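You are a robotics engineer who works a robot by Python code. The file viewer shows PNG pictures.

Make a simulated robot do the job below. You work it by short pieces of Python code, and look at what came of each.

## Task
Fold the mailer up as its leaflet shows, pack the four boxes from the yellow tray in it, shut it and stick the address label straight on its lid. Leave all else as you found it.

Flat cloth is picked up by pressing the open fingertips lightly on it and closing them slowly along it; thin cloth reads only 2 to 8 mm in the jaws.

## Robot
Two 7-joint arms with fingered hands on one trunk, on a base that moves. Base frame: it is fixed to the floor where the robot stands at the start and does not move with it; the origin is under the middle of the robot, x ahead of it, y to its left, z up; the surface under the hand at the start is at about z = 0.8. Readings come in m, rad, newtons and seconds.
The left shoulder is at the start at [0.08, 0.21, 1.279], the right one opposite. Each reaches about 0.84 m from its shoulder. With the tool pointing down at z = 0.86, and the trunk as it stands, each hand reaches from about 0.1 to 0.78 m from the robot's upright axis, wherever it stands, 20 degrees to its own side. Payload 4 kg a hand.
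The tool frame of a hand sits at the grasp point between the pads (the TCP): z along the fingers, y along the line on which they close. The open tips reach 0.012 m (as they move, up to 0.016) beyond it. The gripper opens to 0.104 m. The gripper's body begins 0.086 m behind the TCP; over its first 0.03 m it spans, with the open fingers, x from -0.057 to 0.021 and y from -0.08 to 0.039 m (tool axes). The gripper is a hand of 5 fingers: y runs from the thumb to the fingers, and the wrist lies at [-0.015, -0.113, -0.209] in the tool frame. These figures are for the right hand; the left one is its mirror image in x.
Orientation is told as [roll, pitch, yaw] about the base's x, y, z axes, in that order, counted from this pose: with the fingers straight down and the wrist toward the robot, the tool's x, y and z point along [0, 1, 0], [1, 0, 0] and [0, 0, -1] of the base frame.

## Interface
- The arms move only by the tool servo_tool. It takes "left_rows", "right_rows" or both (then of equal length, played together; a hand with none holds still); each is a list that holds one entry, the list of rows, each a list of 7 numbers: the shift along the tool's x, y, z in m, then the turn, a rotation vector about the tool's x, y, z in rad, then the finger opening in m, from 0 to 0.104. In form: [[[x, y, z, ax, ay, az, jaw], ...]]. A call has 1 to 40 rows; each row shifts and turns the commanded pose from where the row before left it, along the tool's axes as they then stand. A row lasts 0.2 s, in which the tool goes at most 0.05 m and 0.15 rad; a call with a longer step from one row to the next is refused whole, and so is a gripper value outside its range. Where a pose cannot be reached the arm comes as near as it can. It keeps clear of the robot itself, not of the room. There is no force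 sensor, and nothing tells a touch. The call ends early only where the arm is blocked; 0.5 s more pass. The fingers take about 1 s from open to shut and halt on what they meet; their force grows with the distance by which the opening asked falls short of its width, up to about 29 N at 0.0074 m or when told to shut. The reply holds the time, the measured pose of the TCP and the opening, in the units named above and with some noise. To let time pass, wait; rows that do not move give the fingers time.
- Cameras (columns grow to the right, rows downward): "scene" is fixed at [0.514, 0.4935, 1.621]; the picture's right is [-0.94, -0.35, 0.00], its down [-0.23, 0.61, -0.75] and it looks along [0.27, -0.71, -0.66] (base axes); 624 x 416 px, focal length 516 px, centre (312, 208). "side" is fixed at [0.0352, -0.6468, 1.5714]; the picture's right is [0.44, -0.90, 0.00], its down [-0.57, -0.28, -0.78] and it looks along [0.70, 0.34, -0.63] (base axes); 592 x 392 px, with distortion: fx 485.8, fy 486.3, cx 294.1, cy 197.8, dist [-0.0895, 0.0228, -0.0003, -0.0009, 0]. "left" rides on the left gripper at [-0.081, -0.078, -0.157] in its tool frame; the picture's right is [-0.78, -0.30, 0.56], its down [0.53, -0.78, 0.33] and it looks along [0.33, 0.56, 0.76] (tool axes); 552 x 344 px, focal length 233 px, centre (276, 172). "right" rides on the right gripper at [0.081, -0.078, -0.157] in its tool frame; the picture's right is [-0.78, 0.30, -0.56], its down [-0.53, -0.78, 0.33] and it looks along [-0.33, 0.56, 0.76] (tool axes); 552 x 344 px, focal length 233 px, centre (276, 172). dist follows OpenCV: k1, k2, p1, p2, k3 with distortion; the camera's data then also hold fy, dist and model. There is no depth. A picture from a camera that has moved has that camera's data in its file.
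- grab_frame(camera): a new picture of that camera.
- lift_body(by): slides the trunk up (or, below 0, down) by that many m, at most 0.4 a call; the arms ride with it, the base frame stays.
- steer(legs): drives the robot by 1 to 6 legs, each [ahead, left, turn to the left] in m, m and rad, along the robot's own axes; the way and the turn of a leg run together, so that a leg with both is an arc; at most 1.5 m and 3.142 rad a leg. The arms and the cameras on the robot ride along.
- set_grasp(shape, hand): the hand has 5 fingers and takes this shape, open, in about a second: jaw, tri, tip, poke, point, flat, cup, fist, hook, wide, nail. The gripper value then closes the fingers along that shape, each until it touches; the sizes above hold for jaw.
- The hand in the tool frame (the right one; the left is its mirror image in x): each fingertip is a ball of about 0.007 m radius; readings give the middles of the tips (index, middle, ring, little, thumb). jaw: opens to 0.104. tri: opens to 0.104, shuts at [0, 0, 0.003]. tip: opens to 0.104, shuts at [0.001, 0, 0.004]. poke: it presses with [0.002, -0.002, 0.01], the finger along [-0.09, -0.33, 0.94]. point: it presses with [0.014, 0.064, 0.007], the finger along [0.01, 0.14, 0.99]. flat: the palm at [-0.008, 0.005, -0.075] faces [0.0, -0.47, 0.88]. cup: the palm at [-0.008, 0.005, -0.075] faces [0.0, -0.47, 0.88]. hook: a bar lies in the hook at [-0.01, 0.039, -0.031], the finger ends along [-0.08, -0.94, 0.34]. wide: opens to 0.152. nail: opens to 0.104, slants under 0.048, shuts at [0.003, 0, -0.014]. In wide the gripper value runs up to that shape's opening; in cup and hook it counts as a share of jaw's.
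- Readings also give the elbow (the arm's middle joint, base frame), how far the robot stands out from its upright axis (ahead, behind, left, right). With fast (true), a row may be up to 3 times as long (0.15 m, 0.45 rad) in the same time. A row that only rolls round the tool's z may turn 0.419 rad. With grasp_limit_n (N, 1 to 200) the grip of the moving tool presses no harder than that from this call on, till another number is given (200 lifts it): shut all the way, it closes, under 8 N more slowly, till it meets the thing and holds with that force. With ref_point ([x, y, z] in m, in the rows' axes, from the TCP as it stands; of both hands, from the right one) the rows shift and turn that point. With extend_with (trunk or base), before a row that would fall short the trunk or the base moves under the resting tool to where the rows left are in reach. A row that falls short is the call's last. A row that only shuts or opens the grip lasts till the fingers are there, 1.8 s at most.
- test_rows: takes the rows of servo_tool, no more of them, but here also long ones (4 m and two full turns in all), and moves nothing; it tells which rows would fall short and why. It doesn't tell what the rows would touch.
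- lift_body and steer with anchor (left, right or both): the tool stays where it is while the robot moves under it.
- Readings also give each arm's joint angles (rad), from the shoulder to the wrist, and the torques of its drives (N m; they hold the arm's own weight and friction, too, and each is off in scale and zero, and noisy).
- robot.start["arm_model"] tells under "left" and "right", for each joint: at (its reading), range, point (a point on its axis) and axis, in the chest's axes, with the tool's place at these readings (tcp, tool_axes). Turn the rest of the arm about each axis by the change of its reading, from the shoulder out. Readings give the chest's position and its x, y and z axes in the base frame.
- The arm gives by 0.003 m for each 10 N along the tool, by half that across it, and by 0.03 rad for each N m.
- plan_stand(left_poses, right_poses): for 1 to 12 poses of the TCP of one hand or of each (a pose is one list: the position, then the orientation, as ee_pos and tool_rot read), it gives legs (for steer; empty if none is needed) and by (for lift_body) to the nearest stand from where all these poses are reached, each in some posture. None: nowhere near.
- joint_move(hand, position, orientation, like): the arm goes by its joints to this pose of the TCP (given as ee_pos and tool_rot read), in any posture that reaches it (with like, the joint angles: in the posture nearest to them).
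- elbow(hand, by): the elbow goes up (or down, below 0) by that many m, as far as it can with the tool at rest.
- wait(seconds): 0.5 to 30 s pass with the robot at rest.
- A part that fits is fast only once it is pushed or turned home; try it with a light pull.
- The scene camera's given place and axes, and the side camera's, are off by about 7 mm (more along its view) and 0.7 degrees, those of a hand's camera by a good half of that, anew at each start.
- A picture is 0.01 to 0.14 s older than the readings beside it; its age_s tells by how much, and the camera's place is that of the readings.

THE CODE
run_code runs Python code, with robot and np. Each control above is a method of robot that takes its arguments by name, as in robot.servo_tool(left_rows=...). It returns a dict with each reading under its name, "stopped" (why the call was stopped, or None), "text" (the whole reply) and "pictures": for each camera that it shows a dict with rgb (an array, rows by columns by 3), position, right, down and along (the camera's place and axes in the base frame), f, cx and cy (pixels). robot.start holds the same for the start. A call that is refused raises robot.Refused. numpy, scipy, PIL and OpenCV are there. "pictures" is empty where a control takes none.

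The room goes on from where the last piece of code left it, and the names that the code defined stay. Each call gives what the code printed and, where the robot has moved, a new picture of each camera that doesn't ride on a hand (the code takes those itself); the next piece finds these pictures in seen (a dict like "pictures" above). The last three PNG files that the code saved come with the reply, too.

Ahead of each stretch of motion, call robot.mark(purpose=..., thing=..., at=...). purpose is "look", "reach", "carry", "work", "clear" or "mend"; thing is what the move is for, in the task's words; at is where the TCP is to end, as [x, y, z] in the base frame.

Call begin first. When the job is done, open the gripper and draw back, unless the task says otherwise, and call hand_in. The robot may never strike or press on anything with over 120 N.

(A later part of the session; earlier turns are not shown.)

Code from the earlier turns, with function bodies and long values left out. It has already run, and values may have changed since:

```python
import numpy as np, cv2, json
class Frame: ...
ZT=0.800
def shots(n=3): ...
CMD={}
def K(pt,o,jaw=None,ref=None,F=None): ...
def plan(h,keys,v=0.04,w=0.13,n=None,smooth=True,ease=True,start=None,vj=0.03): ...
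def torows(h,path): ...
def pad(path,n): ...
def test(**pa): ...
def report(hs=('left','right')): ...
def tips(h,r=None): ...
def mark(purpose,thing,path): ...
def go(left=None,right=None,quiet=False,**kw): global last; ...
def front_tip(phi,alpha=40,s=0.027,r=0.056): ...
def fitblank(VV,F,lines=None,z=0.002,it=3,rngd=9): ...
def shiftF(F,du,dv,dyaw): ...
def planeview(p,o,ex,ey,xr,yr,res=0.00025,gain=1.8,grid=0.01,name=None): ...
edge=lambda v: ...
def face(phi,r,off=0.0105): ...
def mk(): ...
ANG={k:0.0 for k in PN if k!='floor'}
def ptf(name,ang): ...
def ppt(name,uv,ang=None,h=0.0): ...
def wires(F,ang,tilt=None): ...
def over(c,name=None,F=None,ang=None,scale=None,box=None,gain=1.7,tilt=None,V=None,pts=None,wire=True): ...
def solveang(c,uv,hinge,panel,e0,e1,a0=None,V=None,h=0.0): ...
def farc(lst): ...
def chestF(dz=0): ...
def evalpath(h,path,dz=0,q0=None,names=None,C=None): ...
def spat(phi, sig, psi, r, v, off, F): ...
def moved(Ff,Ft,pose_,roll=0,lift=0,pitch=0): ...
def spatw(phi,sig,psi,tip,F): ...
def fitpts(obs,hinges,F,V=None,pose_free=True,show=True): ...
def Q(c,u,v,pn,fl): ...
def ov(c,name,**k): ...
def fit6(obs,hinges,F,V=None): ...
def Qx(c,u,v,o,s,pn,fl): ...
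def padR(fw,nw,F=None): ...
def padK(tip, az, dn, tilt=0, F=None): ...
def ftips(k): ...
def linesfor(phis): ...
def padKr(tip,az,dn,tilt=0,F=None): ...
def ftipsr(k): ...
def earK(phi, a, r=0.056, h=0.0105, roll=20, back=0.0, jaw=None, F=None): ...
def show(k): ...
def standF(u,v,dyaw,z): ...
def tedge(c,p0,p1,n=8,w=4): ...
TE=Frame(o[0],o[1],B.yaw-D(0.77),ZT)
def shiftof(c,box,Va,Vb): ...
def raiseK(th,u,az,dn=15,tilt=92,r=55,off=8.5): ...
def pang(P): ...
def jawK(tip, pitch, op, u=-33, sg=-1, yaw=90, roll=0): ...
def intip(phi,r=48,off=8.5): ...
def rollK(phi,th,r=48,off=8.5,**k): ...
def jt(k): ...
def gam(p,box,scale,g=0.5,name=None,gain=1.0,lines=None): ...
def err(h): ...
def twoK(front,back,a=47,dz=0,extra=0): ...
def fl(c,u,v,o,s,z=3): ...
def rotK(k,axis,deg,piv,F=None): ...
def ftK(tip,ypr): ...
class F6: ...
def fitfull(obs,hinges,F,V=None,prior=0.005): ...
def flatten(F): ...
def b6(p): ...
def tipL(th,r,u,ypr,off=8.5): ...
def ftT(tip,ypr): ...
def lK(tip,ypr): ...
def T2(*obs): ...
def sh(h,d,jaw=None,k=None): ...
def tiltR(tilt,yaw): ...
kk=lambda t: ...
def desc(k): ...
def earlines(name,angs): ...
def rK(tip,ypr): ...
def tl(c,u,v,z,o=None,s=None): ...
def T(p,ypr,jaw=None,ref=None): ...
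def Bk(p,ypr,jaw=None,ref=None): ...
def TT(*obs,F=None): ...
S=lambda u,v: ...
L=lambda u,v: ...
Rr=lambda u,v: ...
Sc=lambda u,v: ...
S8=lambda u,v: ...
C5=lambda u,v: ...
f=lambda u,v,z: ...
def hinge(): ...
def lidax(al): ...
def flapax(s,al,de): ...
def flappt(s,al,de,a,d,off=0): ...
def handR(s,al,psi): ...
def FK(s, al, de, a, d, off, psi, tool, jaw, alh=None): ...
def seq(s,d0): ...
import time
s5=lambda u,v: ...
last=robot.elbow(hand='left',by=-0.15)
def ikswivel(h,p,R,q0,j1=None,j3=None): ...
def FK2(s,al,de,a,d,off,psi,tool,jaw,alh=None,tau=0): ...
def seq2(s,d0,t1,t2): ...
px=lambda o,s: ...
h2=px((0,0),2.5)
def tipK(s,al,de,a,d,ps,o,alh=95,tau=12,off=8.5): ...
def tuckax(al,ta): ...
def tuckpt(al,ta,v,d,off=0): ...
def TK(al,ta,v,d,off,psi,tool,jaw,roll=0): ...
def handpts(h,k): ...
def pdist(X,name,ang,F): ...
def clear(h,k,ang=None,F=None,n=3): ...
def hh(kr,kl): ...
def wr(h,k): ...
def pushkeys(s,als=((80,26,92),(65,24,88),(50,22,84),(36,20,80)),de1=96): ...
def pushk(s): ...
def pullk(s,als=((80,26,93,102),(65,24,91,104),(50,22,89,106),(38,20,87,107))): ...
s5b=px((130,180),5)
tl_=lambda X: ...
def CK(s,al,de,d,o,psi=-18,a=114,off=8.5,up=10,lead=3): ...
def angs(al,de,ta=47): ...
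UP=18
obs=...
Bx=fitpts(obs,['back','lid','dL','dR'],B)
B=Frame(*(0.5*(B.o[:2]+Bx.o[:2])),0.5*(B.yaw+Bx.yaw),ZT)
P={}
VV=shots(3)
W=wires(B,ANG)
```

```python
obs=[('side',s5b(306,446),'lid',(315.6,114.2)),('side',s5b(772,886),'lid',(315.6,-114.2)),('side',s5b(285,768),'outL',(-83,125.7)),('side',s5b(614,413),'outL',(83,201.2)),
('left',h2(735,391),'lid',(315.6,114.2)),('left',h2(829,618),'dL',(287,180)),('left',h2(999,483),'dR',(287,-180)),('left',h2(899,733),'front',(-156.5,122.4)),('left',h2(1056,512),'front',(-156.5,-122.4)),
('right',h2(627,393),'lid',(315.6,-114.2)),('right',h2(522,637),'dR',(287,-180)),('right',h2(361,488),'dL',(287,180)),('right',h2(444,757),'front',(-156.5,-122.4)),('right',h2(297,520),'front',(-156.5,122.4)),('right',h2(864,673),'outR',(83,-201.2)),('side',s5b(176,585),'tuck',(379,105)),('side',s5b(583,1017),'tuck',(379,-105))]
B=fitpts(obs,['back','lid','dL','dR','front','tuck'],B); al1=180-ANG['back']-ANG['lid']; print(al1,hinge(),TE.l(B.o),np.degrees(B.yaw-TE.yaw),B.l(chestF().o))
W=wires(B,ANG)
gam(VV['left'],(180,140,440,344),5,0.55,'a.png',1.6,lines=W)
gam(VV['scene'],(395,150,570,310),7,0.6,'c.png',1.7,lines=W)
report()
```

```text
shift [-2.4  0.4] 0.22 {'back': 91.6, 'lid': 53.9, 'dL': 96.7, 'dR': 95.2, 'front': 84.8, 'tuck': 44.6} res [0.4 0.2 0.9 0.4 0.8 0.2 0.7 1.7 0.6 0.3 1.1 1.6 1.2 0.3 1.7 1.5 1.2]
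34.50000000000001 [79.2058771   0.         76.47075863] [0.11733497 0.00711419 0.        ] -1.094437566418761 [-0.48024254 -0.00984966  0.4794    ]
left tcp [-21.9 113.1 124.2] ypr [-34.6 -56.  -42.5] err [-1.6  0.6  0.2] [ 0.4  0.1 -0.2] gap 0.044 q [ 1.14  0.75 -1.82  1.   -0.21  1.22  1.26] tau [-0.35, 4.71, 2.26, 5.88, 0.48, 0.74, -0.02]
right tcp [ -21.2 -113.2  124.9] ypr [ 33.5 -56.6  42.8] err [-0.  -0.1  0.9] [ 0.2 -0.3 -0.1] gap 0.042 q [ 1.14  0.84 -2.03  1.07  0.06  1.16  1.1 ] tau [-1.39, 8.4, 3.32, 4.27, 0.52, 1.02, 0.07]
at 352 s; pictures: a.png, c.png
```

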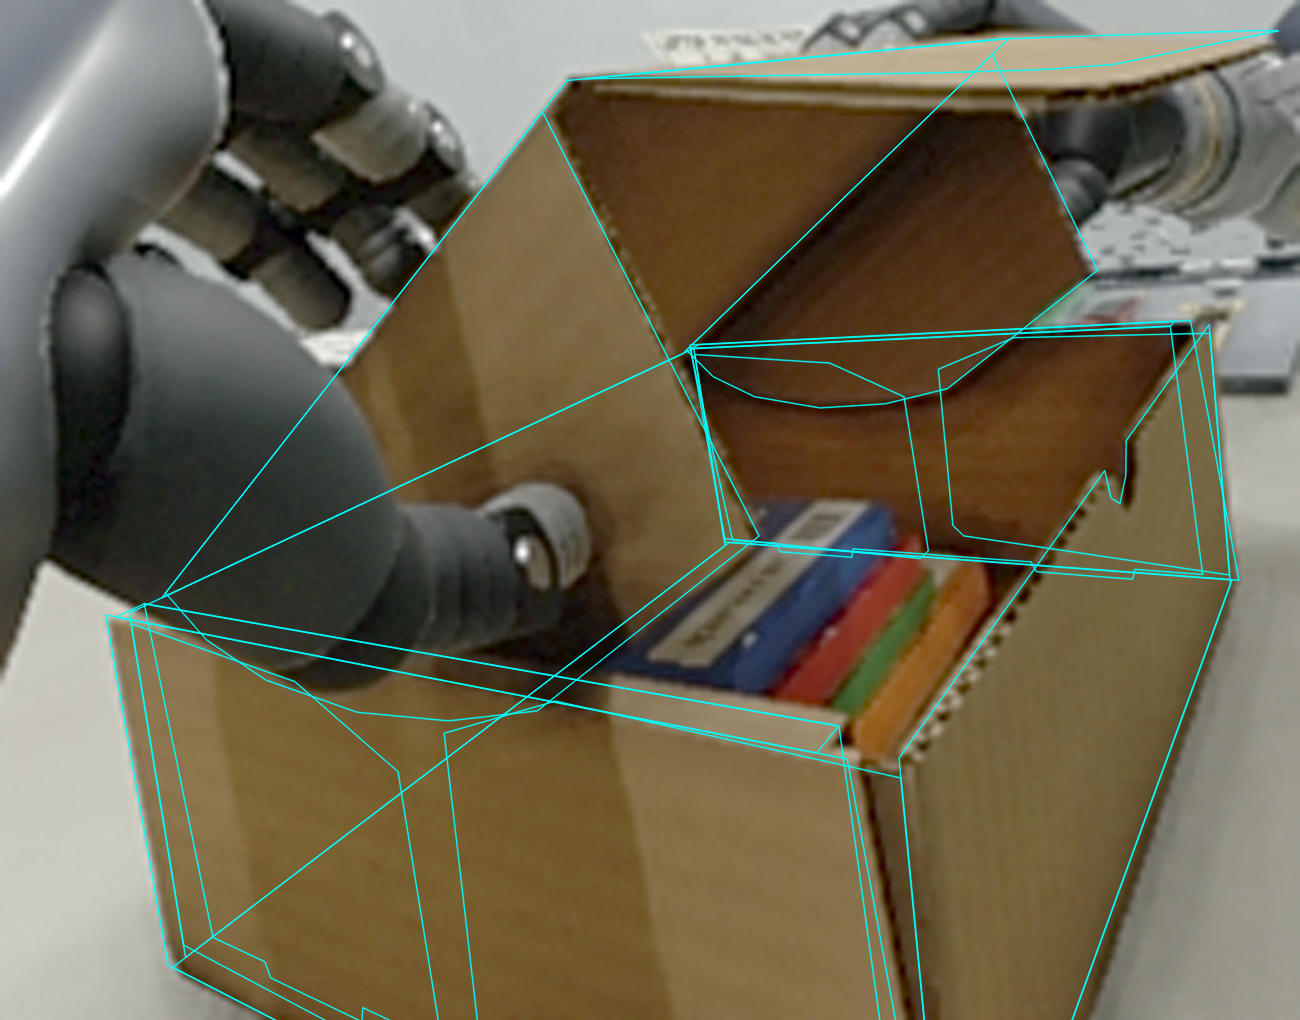

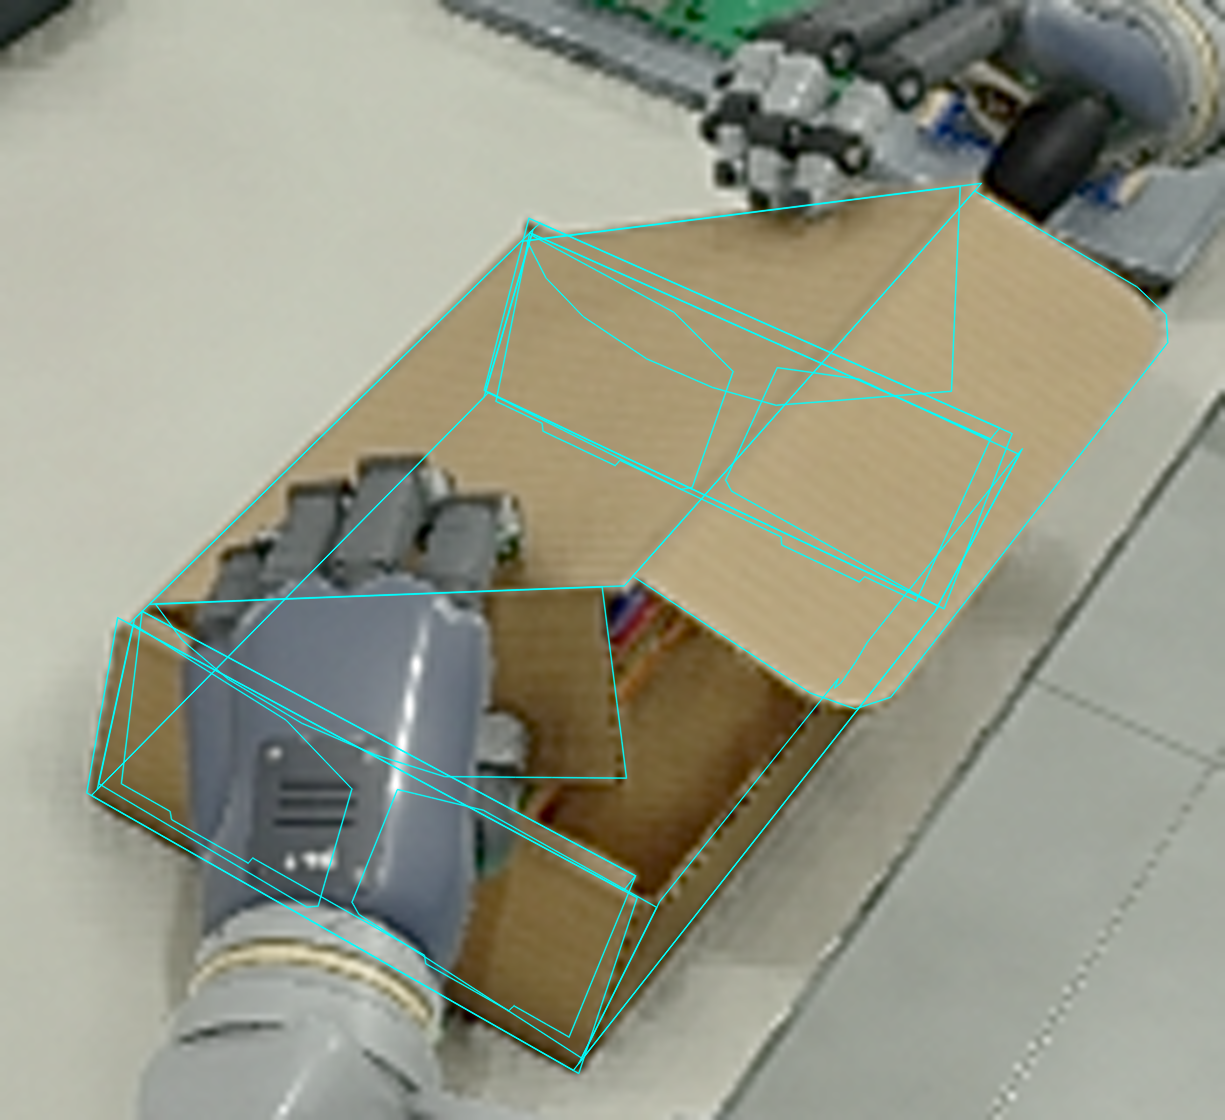

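```python
ANG.update(back=91.0,lid=54.5,tuck=46,dL=90,dR=90,front=85.3)
def TH(al,ta,d,ypr=(0,-15,8),o=0.07,v=12,off=8.5):
    return K(tuckpt(al,ta,v,d,off)/1000,ypr,jaw=o,ref=np.array([0,-(o*500+7.5),3])/1000)
def an2(al,ta): return dict(ANG,lid=180-al-ANG['back'],tuck=ta)
kR=[sh('right',(0,-22,6),0.05),Bk((-45,-150,175),(25,-42,34),0.06),Bk((-55,-95,215),(12,-25,20),0.07),TH(34.5,46,44,off=28,v=-5),TH(34.5,46,44,off=9),TH(33.5,62,42)]
pR=plan('right',kR,v=0.03,w=0.12)
kl0=CMD['left']+(0.042,)
for k in pR: print(desc(k)[:2],clear('right',k),hh(k,kl0))
fin=[(32,75,40.5),(30,90,38.5),(28.5,106,36),(23,106,36),(17,104,36)]
kR2=[TH(*f) for f in fin]
kL=[sh('left',(4,20,8),0.055),Bk((25,160,150),(-50,-42,-28),0.06),Bk((95,100,135),(-75,-24,-8),0.06),Bk((106,35,95),(-86,-15,0),0.06),Bk((102,20,64),(-86,-15,0),0.06),Bk((95,20,64),(-86,-15,0),0.06)]
pL=plan('left',kL,v=0.03,w=0.12)
print()
for k in pL: print(desc(k)[:2],clear('left',k,an2(33.5,62)),hh(pR[-1],k))
for k,f in zip(kR2,fin): print(desc(k)[:2],wr('right',k),clear('right',k,an2(*f[:2])),hh(k,pL[-1]))
test(right=pR+kR2,left=pL); print(wr('left',pL[-1]))
```

```text
([-20.2, -129.8, 127.5], [33.6, -56.3, 42.9]) [(3, 'dR', 'idx'), (3, 'lid', 'idx'), (17, 'outR', 'th')] (198, 'idx', 'idx')
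([-31.3, -142.6, 144.1], [31.9, -53.4, 41.2]) [(17, 'dR', 'idx'), (17, 'lid', 'idx'), (28, 'tuck', 'idx')] (211, 'idx', 'idx')
([-38.8, -146.9, 156.7], [29.4, -49.0, 38.5]) [(25, 'dR', 'idx'), (25, 'lid', 'idx'), (30, 'tuck', 'idx')] (216, 'idx', 'idx')
([-43.7, -149.4, 167.9], [26.8, -44.7, 35.8]) [(32, 'dR', 'idx'), (32, 'lid', 'idx'), (35, 'tuck', 'idx')] (220, 'idx', 'idx')
([-45.1, -149.5, 178.9], [24.1, -40.6, 33.0]) [(40, 'dR', 'th'), (41, 'lid', 'idx'), (42, 'tuck', 'th')] (221, 'idx', 'idx')
([-46.5, -142.9, 190.9], [21.3, -36.6, 30.0]) [(34, 'tuck', 'th'), (36, 'lid', 'th'), (39, 'dR', 'th')] (218, 'idx', 'idx')
([-48.9, -130.4, 202.3], [18.5, -32.7, 26.9]) [(26, 'tuck', 'th'), (31, 'lid', 'th'), (36, 'dR', 'th')] (209, 'idx', 'idx')
([-51.8, -114.3, 211.0], [15.5, -28.9, 23.7]) [(22, 'tuck', 'th'), (33, 'lid', 'th'), (39, 'dR', 'th')] (198, 'idx', 'idx')
([-54.7, -97.0, 215.0], [12.4, -25.4, 20.4]) [(26, 'tuck', 'th'), (39, 'lid', 'th'), (47, 'dR', 'th')] (184, 'idx', 'idx')
([-57.0, -78.6, 214.1], [9.0, -22.1, 17.0]) [(28, 'tuck', 'th'), (43, 'lid', 'th'), (57, 'dR', 'th')] (168, 'idx', 'idx')
([-59.0, -57.2, 211.6], [5.5, -19.1, 13.5]) [(28, 'tuck', 'th'), (46, 'lid', 'th'), (64, 'dR', 'rng')] (148, 'idx', 'idx')
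([-60.3, -31.2, 206.9], [1.9, -16.3, 9.9]) [(26, 'tuck', 'th'), (46, 'lid', 'th'), (70, 'dR', 'lit')] (125, 'idx', 'idx')
([-59.6, -4.0, 198.6], [-0.0, -15.0, 8.0]) [(18, 'tuck', 'th'), (41, 'lid', 'mid'), (81, 'dR', 'lit')] (98, 'idx', 'idx')
([-55.2, 11.8, 177.0], [-0.0, -15.0, 8.0]) [(-4, 'tuck', 'th'), (26, 'lid', 'mid'), (78, 'front', 'th')] (73, 'idx', 'idx')
([-53.5, 11.6, 165.7], [-0.0, -15.0, 8.0]) [(-8, 'tuck', 'th'), (17, 'lid', 'mid'), (67, 'front', 'th')] (69, 'idx', 'idx')

([-18.1, 128.8, 130.1], [-34.0, -56.3, -42.9]) [(11, 'dL', 'idx'), (11, 'lid', 'idx'), (17, 'outL', 'th')] (82, 'idx', 'idx')
([-1.0, 145.6, 141.3], [-39.1, -52.9, -38.1]) [(33, 'dL', 'idx'), (33, 'lid', 'idx'), (37, 'outL', 'th')] (96, 'idx', 'idx')
([12.4, 154.0, 147.3], [-45.2, -47.6, -32.4]) [(45, 'dL', 'idx'), (45, 'lid', 'idx'), (51, 'outL', 'th')] (104, 'idx', 'idx')
([25.2, 160.1, 150.0], [-50.1, -41.9, -27.9]) [(52, 'dL', 'idx'), (52, 'lid', 'idx'), (62, 'outL', 'th')] (111, 'idx', 'idx')
([42.2, 157.3, 148.8], [-55.7, -36.9, -23.1]) [(56, 'dL', 'idx'), (56, 'lid', 'idx'), (63, 'outL', 'th')] (113, 'idx', 'idx')
([61.0, 144.6, 146.0], [-61.9, -32.9, -18.0]) [(51, 'dL', 'th'), (51, 'lid', 'th'), (55, 'outL', 'th')] (111, 'idx', 'idx')
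([78.7, 126.6, 141.9], [-68.1, -29.0, -13.2]) [(42, 'dL', 'th'), (42, 'lid', 'th'), (44, 'outL', 'th')] (109, 'idx', 'idx')
([92.8, 105.2, 136.5], [-73.8, -25.0, -8.9]) [(33, 'outL', 'th'), (34, 'dL', 'th'), (34, 'lid', 'th')] (107, 'idx', 'idx')
([100.4, 81.1, 127.5], [-79.1, -20.7, -5.0]) [(28, 'dL', 'th'), (28, 'lid', 'th'), (29, 'back', 'th')] (100, 'idx', 'idx')
([104.7, 55.8, 113.3], [-83.8, -16.9, -1.6]) [(22, 'back', 'th'), (22, 'lid', 'th'), (30, 'dL', 'th')] (94, 'idx', 'idx')
([106.0, 34.1, 93.8], [-86.0, -15.0, 0.0]) [(15, 'back', 'th'), (15, 'lid', 'th'), (41, 'dL', 'th')] (91, 'idx', 'palm')
([104.5, 22.0, 67.1], [-86.0, -15.0, 0.0]) [(11, 'back', 'th'), (11, 'lid', 'th'), (44, 'dL', 'thb')] (89, 'idx', 'cam')
([95.0, 20.0, 64.0], [-86.0, -15.0, 0.0]) [(1, 'back', 'th'), (2, 'lid', 'th'), (37, 'dL', 'cam')] (82, 'idx', 'palm')
([-50.2, 11.6, 153.4], [-0.0, -15.0, 8.0]) [-212.0, -32.0, 322.0] [(-1, 'tuck', 'th'), (14, 'lid', 'mid'), (54, 'front', 'th')] (76, 'idx', 'palm')
([-44.3, 11.6, 140.9], [-0.0, -15.0, 8.0]) [-206.0, -32.0, 310.0] [(-1, 'tuck', 'th'), (10, 'lid', 'mid'), (42, 'front', 'th')] (69, 'idx', 'palm')
([-35.8, 11.6, 133.1], [-0.0, -15.0, 8.0]) [-198.0, -32.0, 302.0] [(-1, 'tuck', 'th'), (10, 'lid', 'mid'), (35, 'front', 'th')] (61, 'idx', 'palm')
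([-39.2, 11.6, 117.9], [-0.0, -15.0, 8.0]) [-201.0, -32.0, 287.0] [(-1, 'tuck', 'th'), (4, 'lid', 'mid'), (20, 'front', 'th')] (64, 'idx', 'palm')
([-42.4, 11.6, 101.4], [-0.0, -15.0, 8.0]) [-205.0, -32.0, 270.0] [(-3, 'lid', 'mid'), (-1, 'tuck', 'th'), (3, 'front', 'th')] (67, 'idx', 'palm')
right 20 every row is in reach
left 13 every row is in reach
[99.0, 184.0, 237.0]
at 352 s; pictures: scene, side
```

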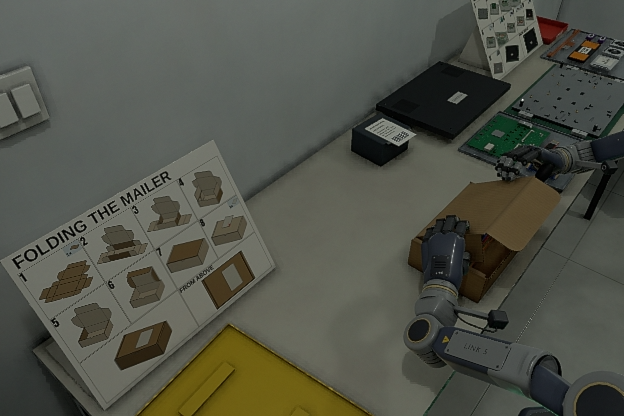

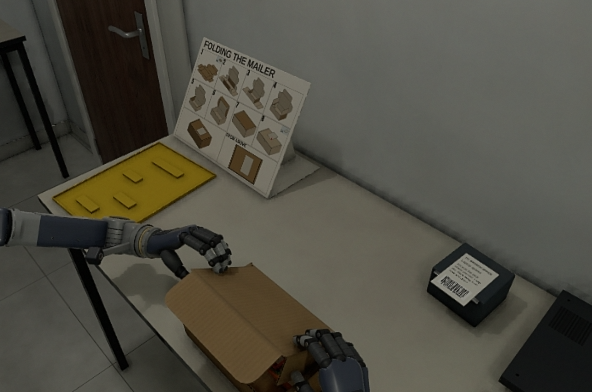

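```python
kR=[sh('right',(0,-22,6),0.05),Bk((-45,-148,175),(25,-41,34),0.06),Bk((-55,-95,212),(12,-22,20),0.07),TH(34.5,46,43,(0,-8,8),off=27,v=-3),TH(34.5,46,43,(0,-6,8),off=9),TH(33.5,62,41.5,(0,-8,8))]
pR=plan('right',kR,v=0.03,w=0.13)
print([clear('right',k)[0] for k in pR])
ti=B.l(tips('left')[0])*1000
kl=rotK(CMD['left']+(0.042,),lidax(al1)[0],8,ti)
if B.l(kl[0])[1]<B.l(CMD['left'][0])[1]: kl=rotK(CMD['left']+(0.042,),lidax(al1)[0],-8,ti)
print(desc(CMD['left']+(0.042,)),desc(kl))
pL0=plan('left',[kl],n=2)
kL=[sh('left',(4,16,9),0.055,k=kl),Bk((28,158,150),(-54,-40,-27),0.06),Bk((95,100,133),(-76,-24,-8),0.06),Bk((108,35,92),(-86,-15,0),0.06),Bk((104,20,60),(-86,-15,0),0.06),Bk((95.5,20,59),(-86,-15,0),0.06)]
pL=plan('left',kL,v=0.03,w=0.13,start=kl)
print([clear('left',k,an2(33.5,62))[0] for k in pL])
mark('reach',"tuck flap of the mailer's lid",pR)
go(left=pL0,right=pR)
time.sleep(0.3); VV=shots(2); ANG.update(an2(33.5,62)); W=wires(B,ANG)
gam(VV['side'],(130,180,400,392),5,0.7,'a.png',1.3,lines=W)
gam(VV['left'],(180,120,480,344),4.5,0.55,'b.png',1.6,lines=W)
```

```text
[(3, 'dR', 'idx'), (17, 'dR', 'idx'), (25, 'dR', 'idx'), (33, 'dR', 'idx'), (38, 'tuck', 'th'), (29, 'tuck', 'th'), (22, 'tuck', 'th'), (23, 'tuck', 'th'), (27, 'tuck', 'th'), (27, 'tuck', 'th'), (25, 'tuck', 'th'), (19, 'tuck', 'th'), (-2, 'tuck', 'th'), (-7, 'tuck', 'th')]
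([-20.3, 112.4, 124.0], [-34.0, -56.3, -42.9], 0.042, [[-17.0, 97.0, 150.0], [-33.0, 120.0, 99.0]]) ([-19.1, 115.7, 125.7], [-45.6, -52.1, -34.2], 0.042, [[-17.0, 97.0, 150.0], [-31.0, 127.0, 102.0]])
[(13, 'dL', 'idx'), (34, 'dL', 'idx'), (49, 'dL', 'idx'), (55, 'dL', 'idx'), (51, 'dL', 'th'), (40, 'dL', 'th'), (30, 'outL', 'th'), (25, 'back', 'th'), (20, 'back', 'th'), (17, 'back', 'th'), (12, 'back', 'th'), (2, 'back', 'th')]
t 355.4 chest z 1.278
left tcp [-20.5 115.9 126. ] ypr [-45.9 -51.7 -34.1] err [-1.4  0.2  0.3] [ 0.3  0.2 -0.2] gap 0.0411 q [ 1.1   0.84 -1.84  1.03 -0.26  1.19  1.31] tau [-0.01, 5.09, 3.57, 5.18, 0.95, 0.93, -0.05]
right tcp [-51.3  12.7 162.1] ypr [ 0.2 -7.8  7.9] err [0.4 1.2 1.2] [-0.1  0.2  0.2] gap 0.0682 q [ 0.42  0.8  -1.62  1.95  0.07 -1.55  1.42] tau [0.06, 7.85, 3.43, 3.71, -0.98, 0.38, -0.02]
at 355 s; pictures: scene, side, a.png, b.png
```

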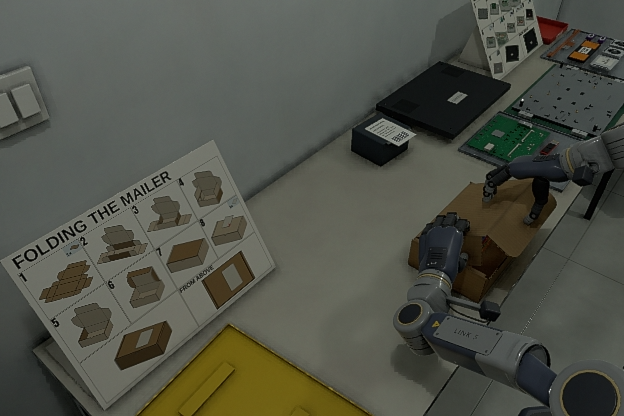

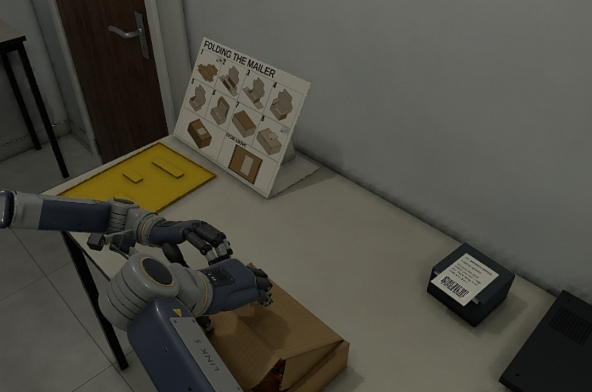

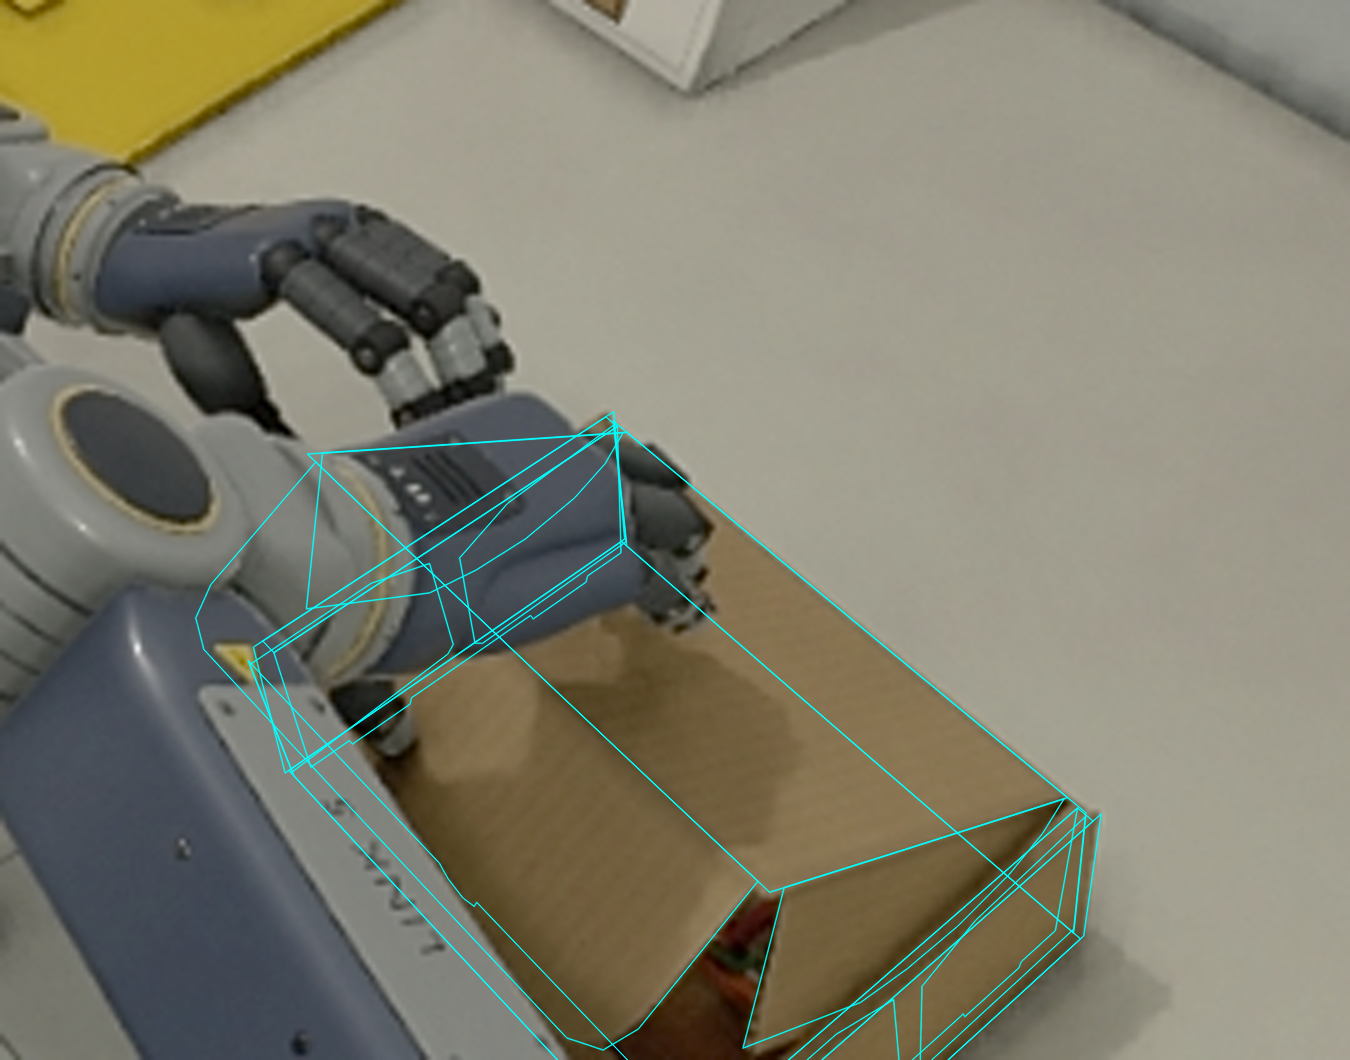

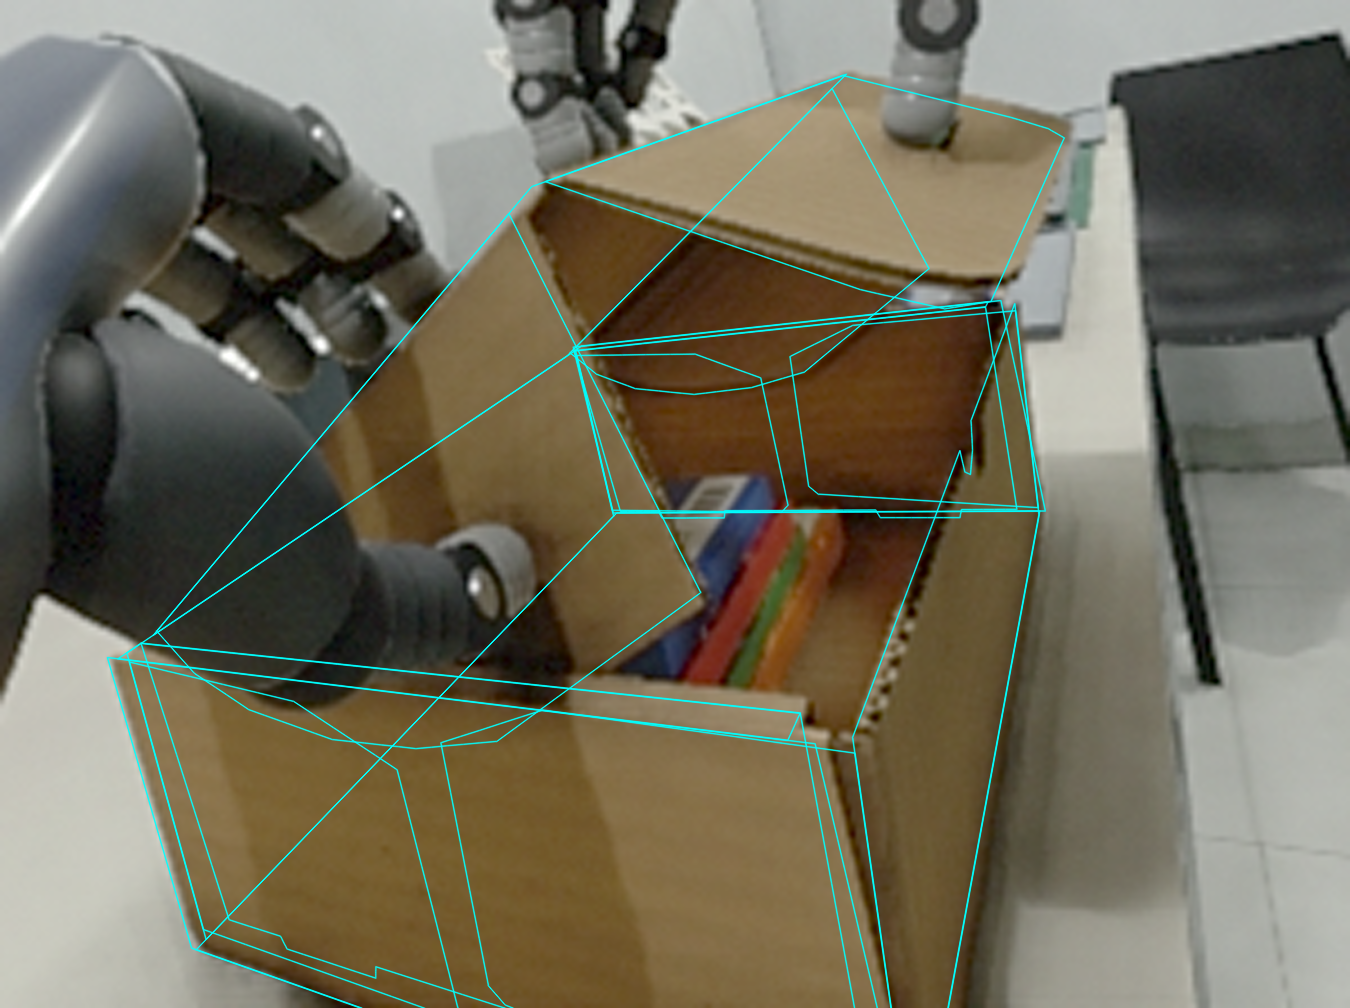

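```python
pL=plan('left',kL,v=0.03,w=0.13)
mark('reach',"rear wall of the mailer",pL)
go(left=pL,quiet=True)
fin=[(32,75,40,(0,-11,8)),(30,90,38.5,(0,-15,8)),(29,105,37,(0,-18,8))]
pR=plan('right',[TH(*f) for f in fin],v=0.007,n=7)
mark('work',"tuck flap of the mailer's lid",pR)
go(right=pR)
time.sleep(0.6); VV=shots(3); ANG.update(an2(29,100)); W=wires(B,ANG)
gam(VV['side'],(130,180,400,392),5,0.7,'a.png',1.3,lines=W)
gam(VV['scene'],(395,150,570,310),7,0.6,'b.png',1.7,lines=W)
ov('right','c.png')
for h in ('left','right'): print(last[h+'_fingertips'],(B.l(tips(h))*1000).round(0).tolist())
```

```text
t 360.2 chest z 1.2797
left tcp [94.3 21.4 58.2] ypr [-86.2 -14.9  -0.3] err [-1.2  1.4 -0.8] [ 0.1  0.3 -0.3] gap 0.0579 q [ 0.27  1.18 -1.85  0.6  -0.51  0.96  1.42] tau [-0.15, 8.16, 2.97, 2.32, 0.79, 0.73, 0.08]
right tcp [-38.6  12.9 137.6] ypr [  0.1 -17.7   8.1] err [-1.5  1.3  1.8] [0.1 0.3 0.1] gap 0.0704 q [ 0.49  0.76 -1.82  1.89 -0.22 -1.44  1.56] tau [0.29, 7.69, 4.32, 2.96, -1.59, 0.13, 0.03]
[[-0.006, 0.0367, 0.0043], [0.0114, 0.0369, 0.0039], [0.0271, 0.0368, -0.0002], [0.0416, 0.0386, -0.0116], [0.0006, -0.0369, 0.0023]] [[91.0, -15.0, 64.0], [108.0, -14.0, 64.0], [124.0, -12.0, 68.0], [138.0, -10.0, 79.0], [93.0, 56.0, 46.0]]
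[[0.0065, 0.0427, 0.0039], [-0.0113, 0.0421, 0.0037], [-0.0278, 0.0432, -0.0002], [-0.043, 0.0444, -0.0137], [0.0001, -0.0449, 0.0027]] [[3.0, 20.0, 148.0], [3.0, 2.0, 145.0], [4.0, -15.0, 147.0], [2.0, -32.0, 158.0], [-81.0, 13.0, 121.0]]
at 360 s; pictures: scene, side, a.png, b.png, c.png
```

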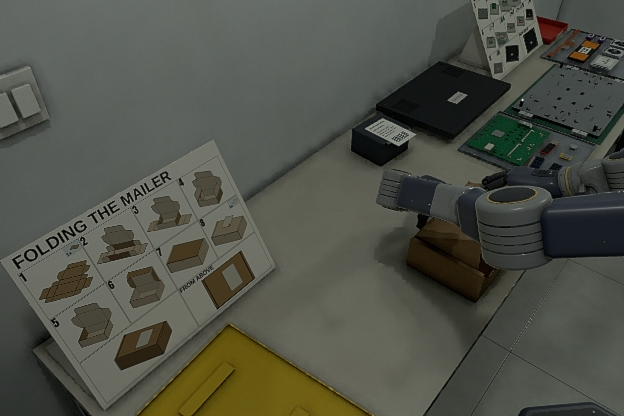

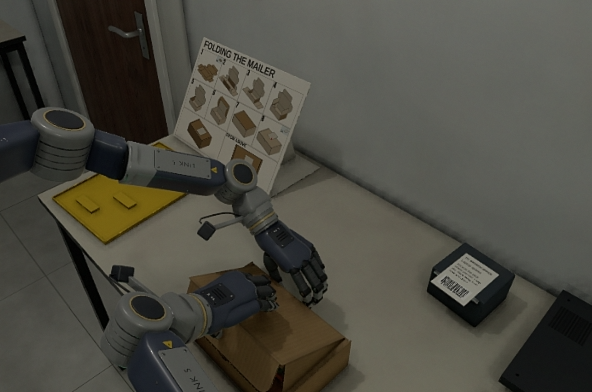

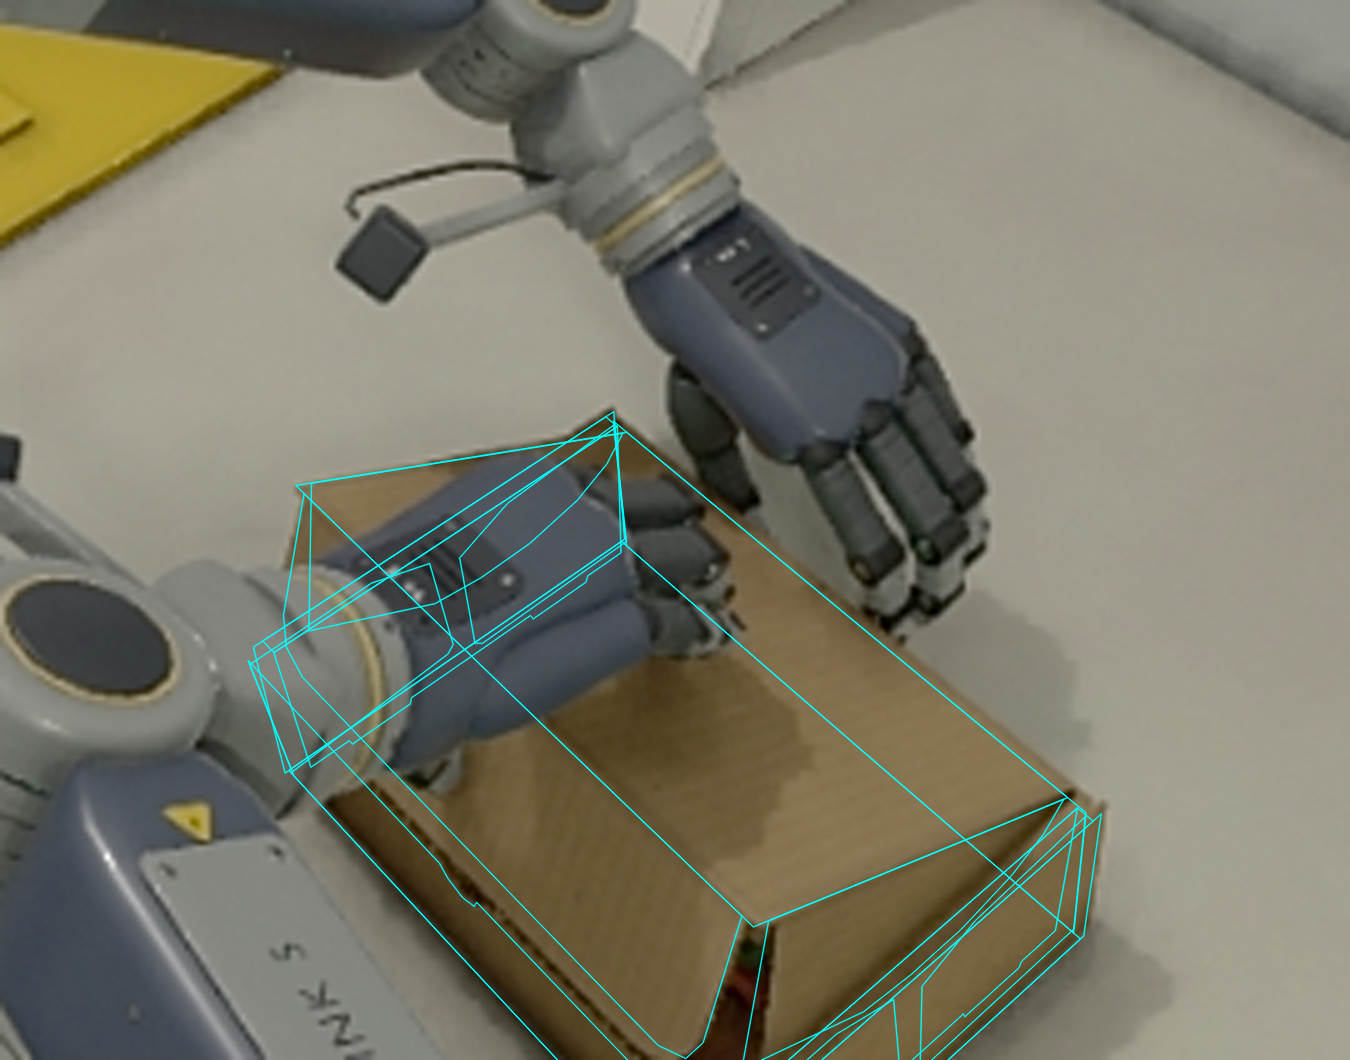

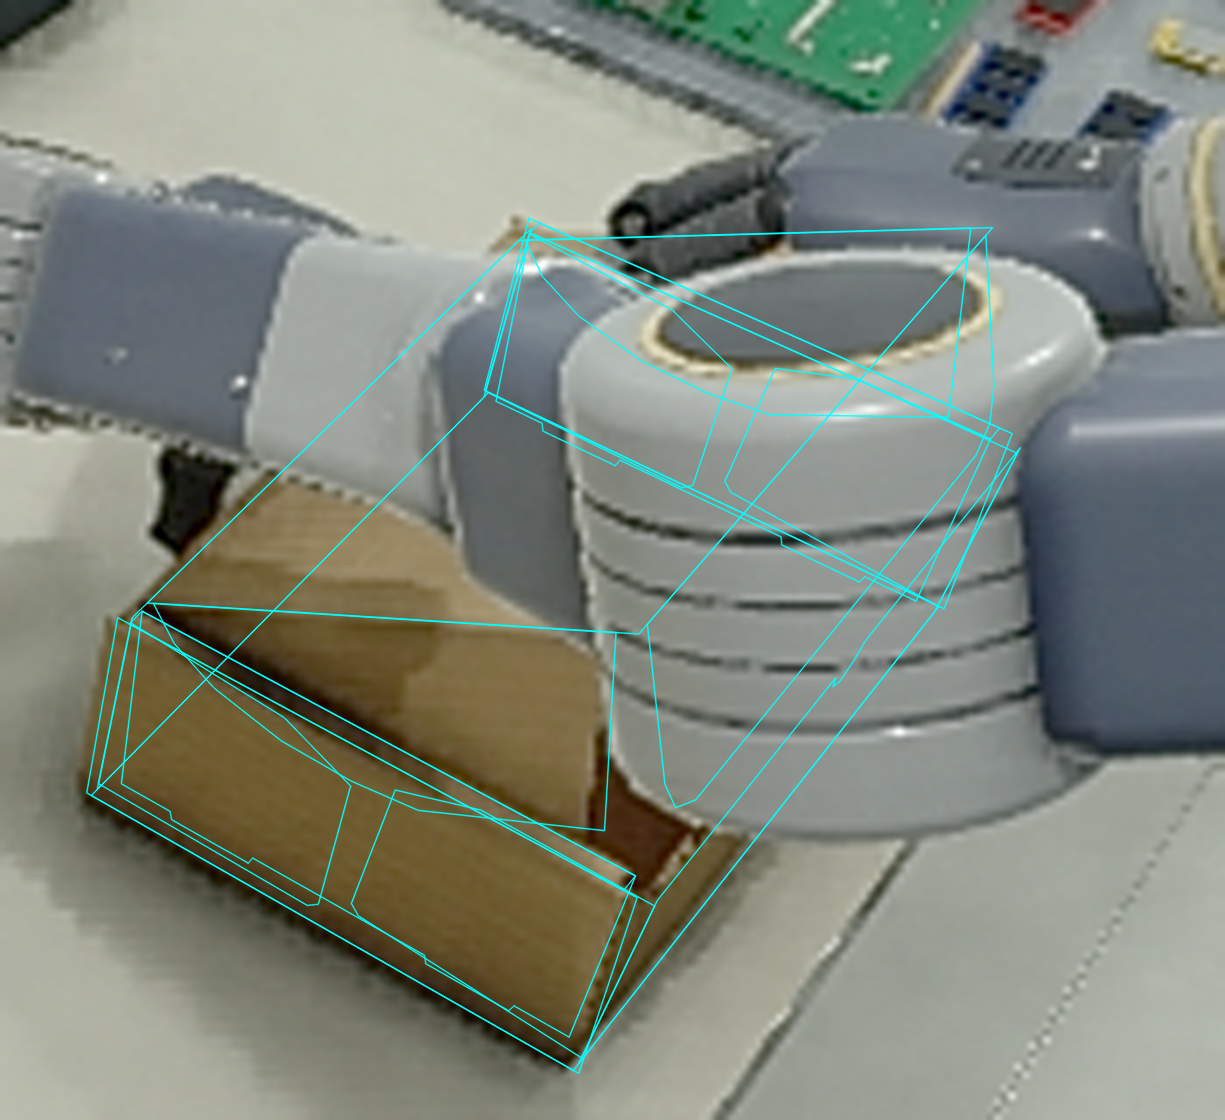

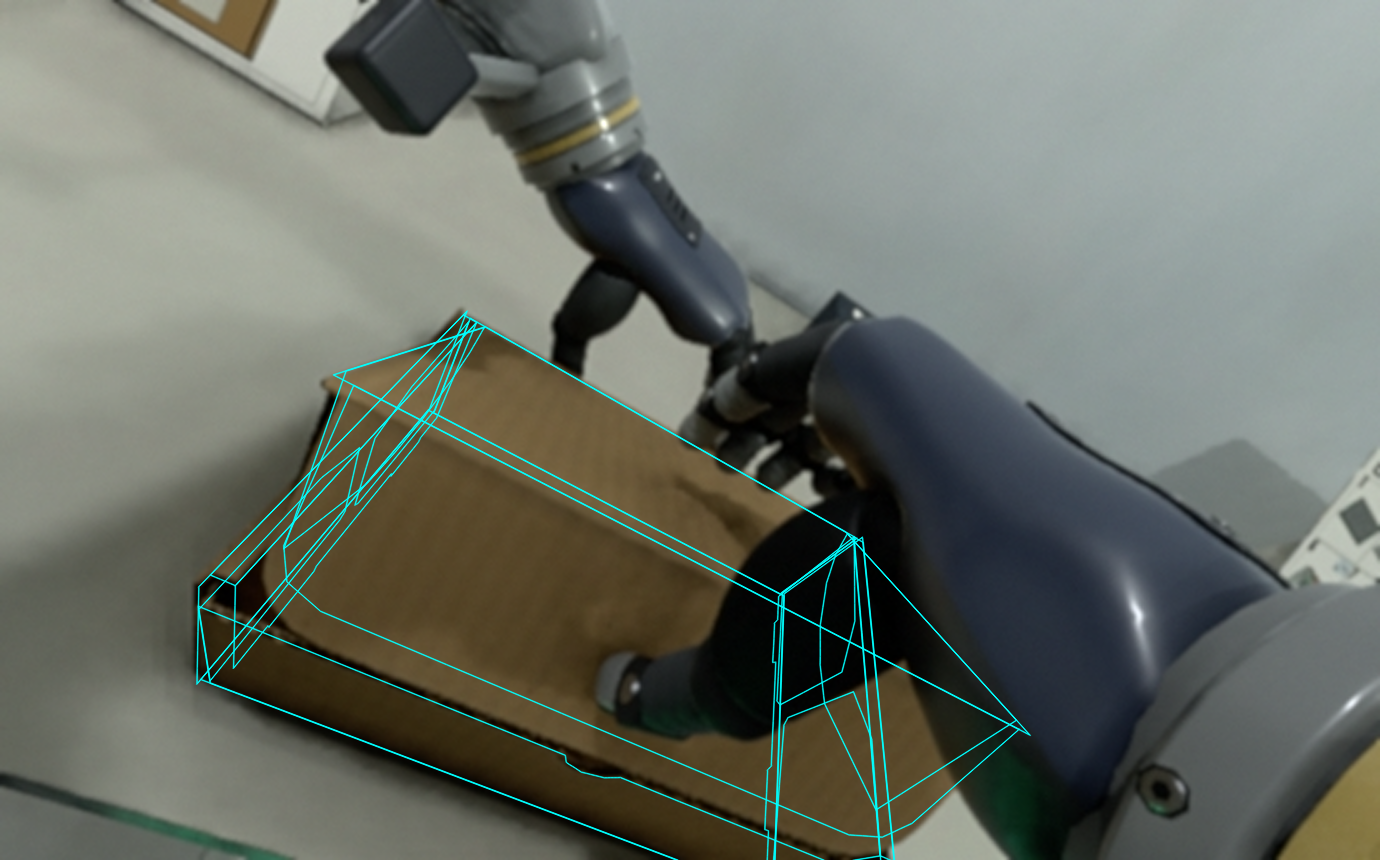

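```python
gam(VV['right'],(60,130,260,320),7,0.6,'a.png',1.7)
gam(VV['right'],(200,250,400,344),7,0.6,'b.png',1.7)
gam(VV['side'],(190,320,310,392),11,0.6,'c.png',1.7)
```

```text
at 360 s; pictures: a.png, b.png, c.png
```

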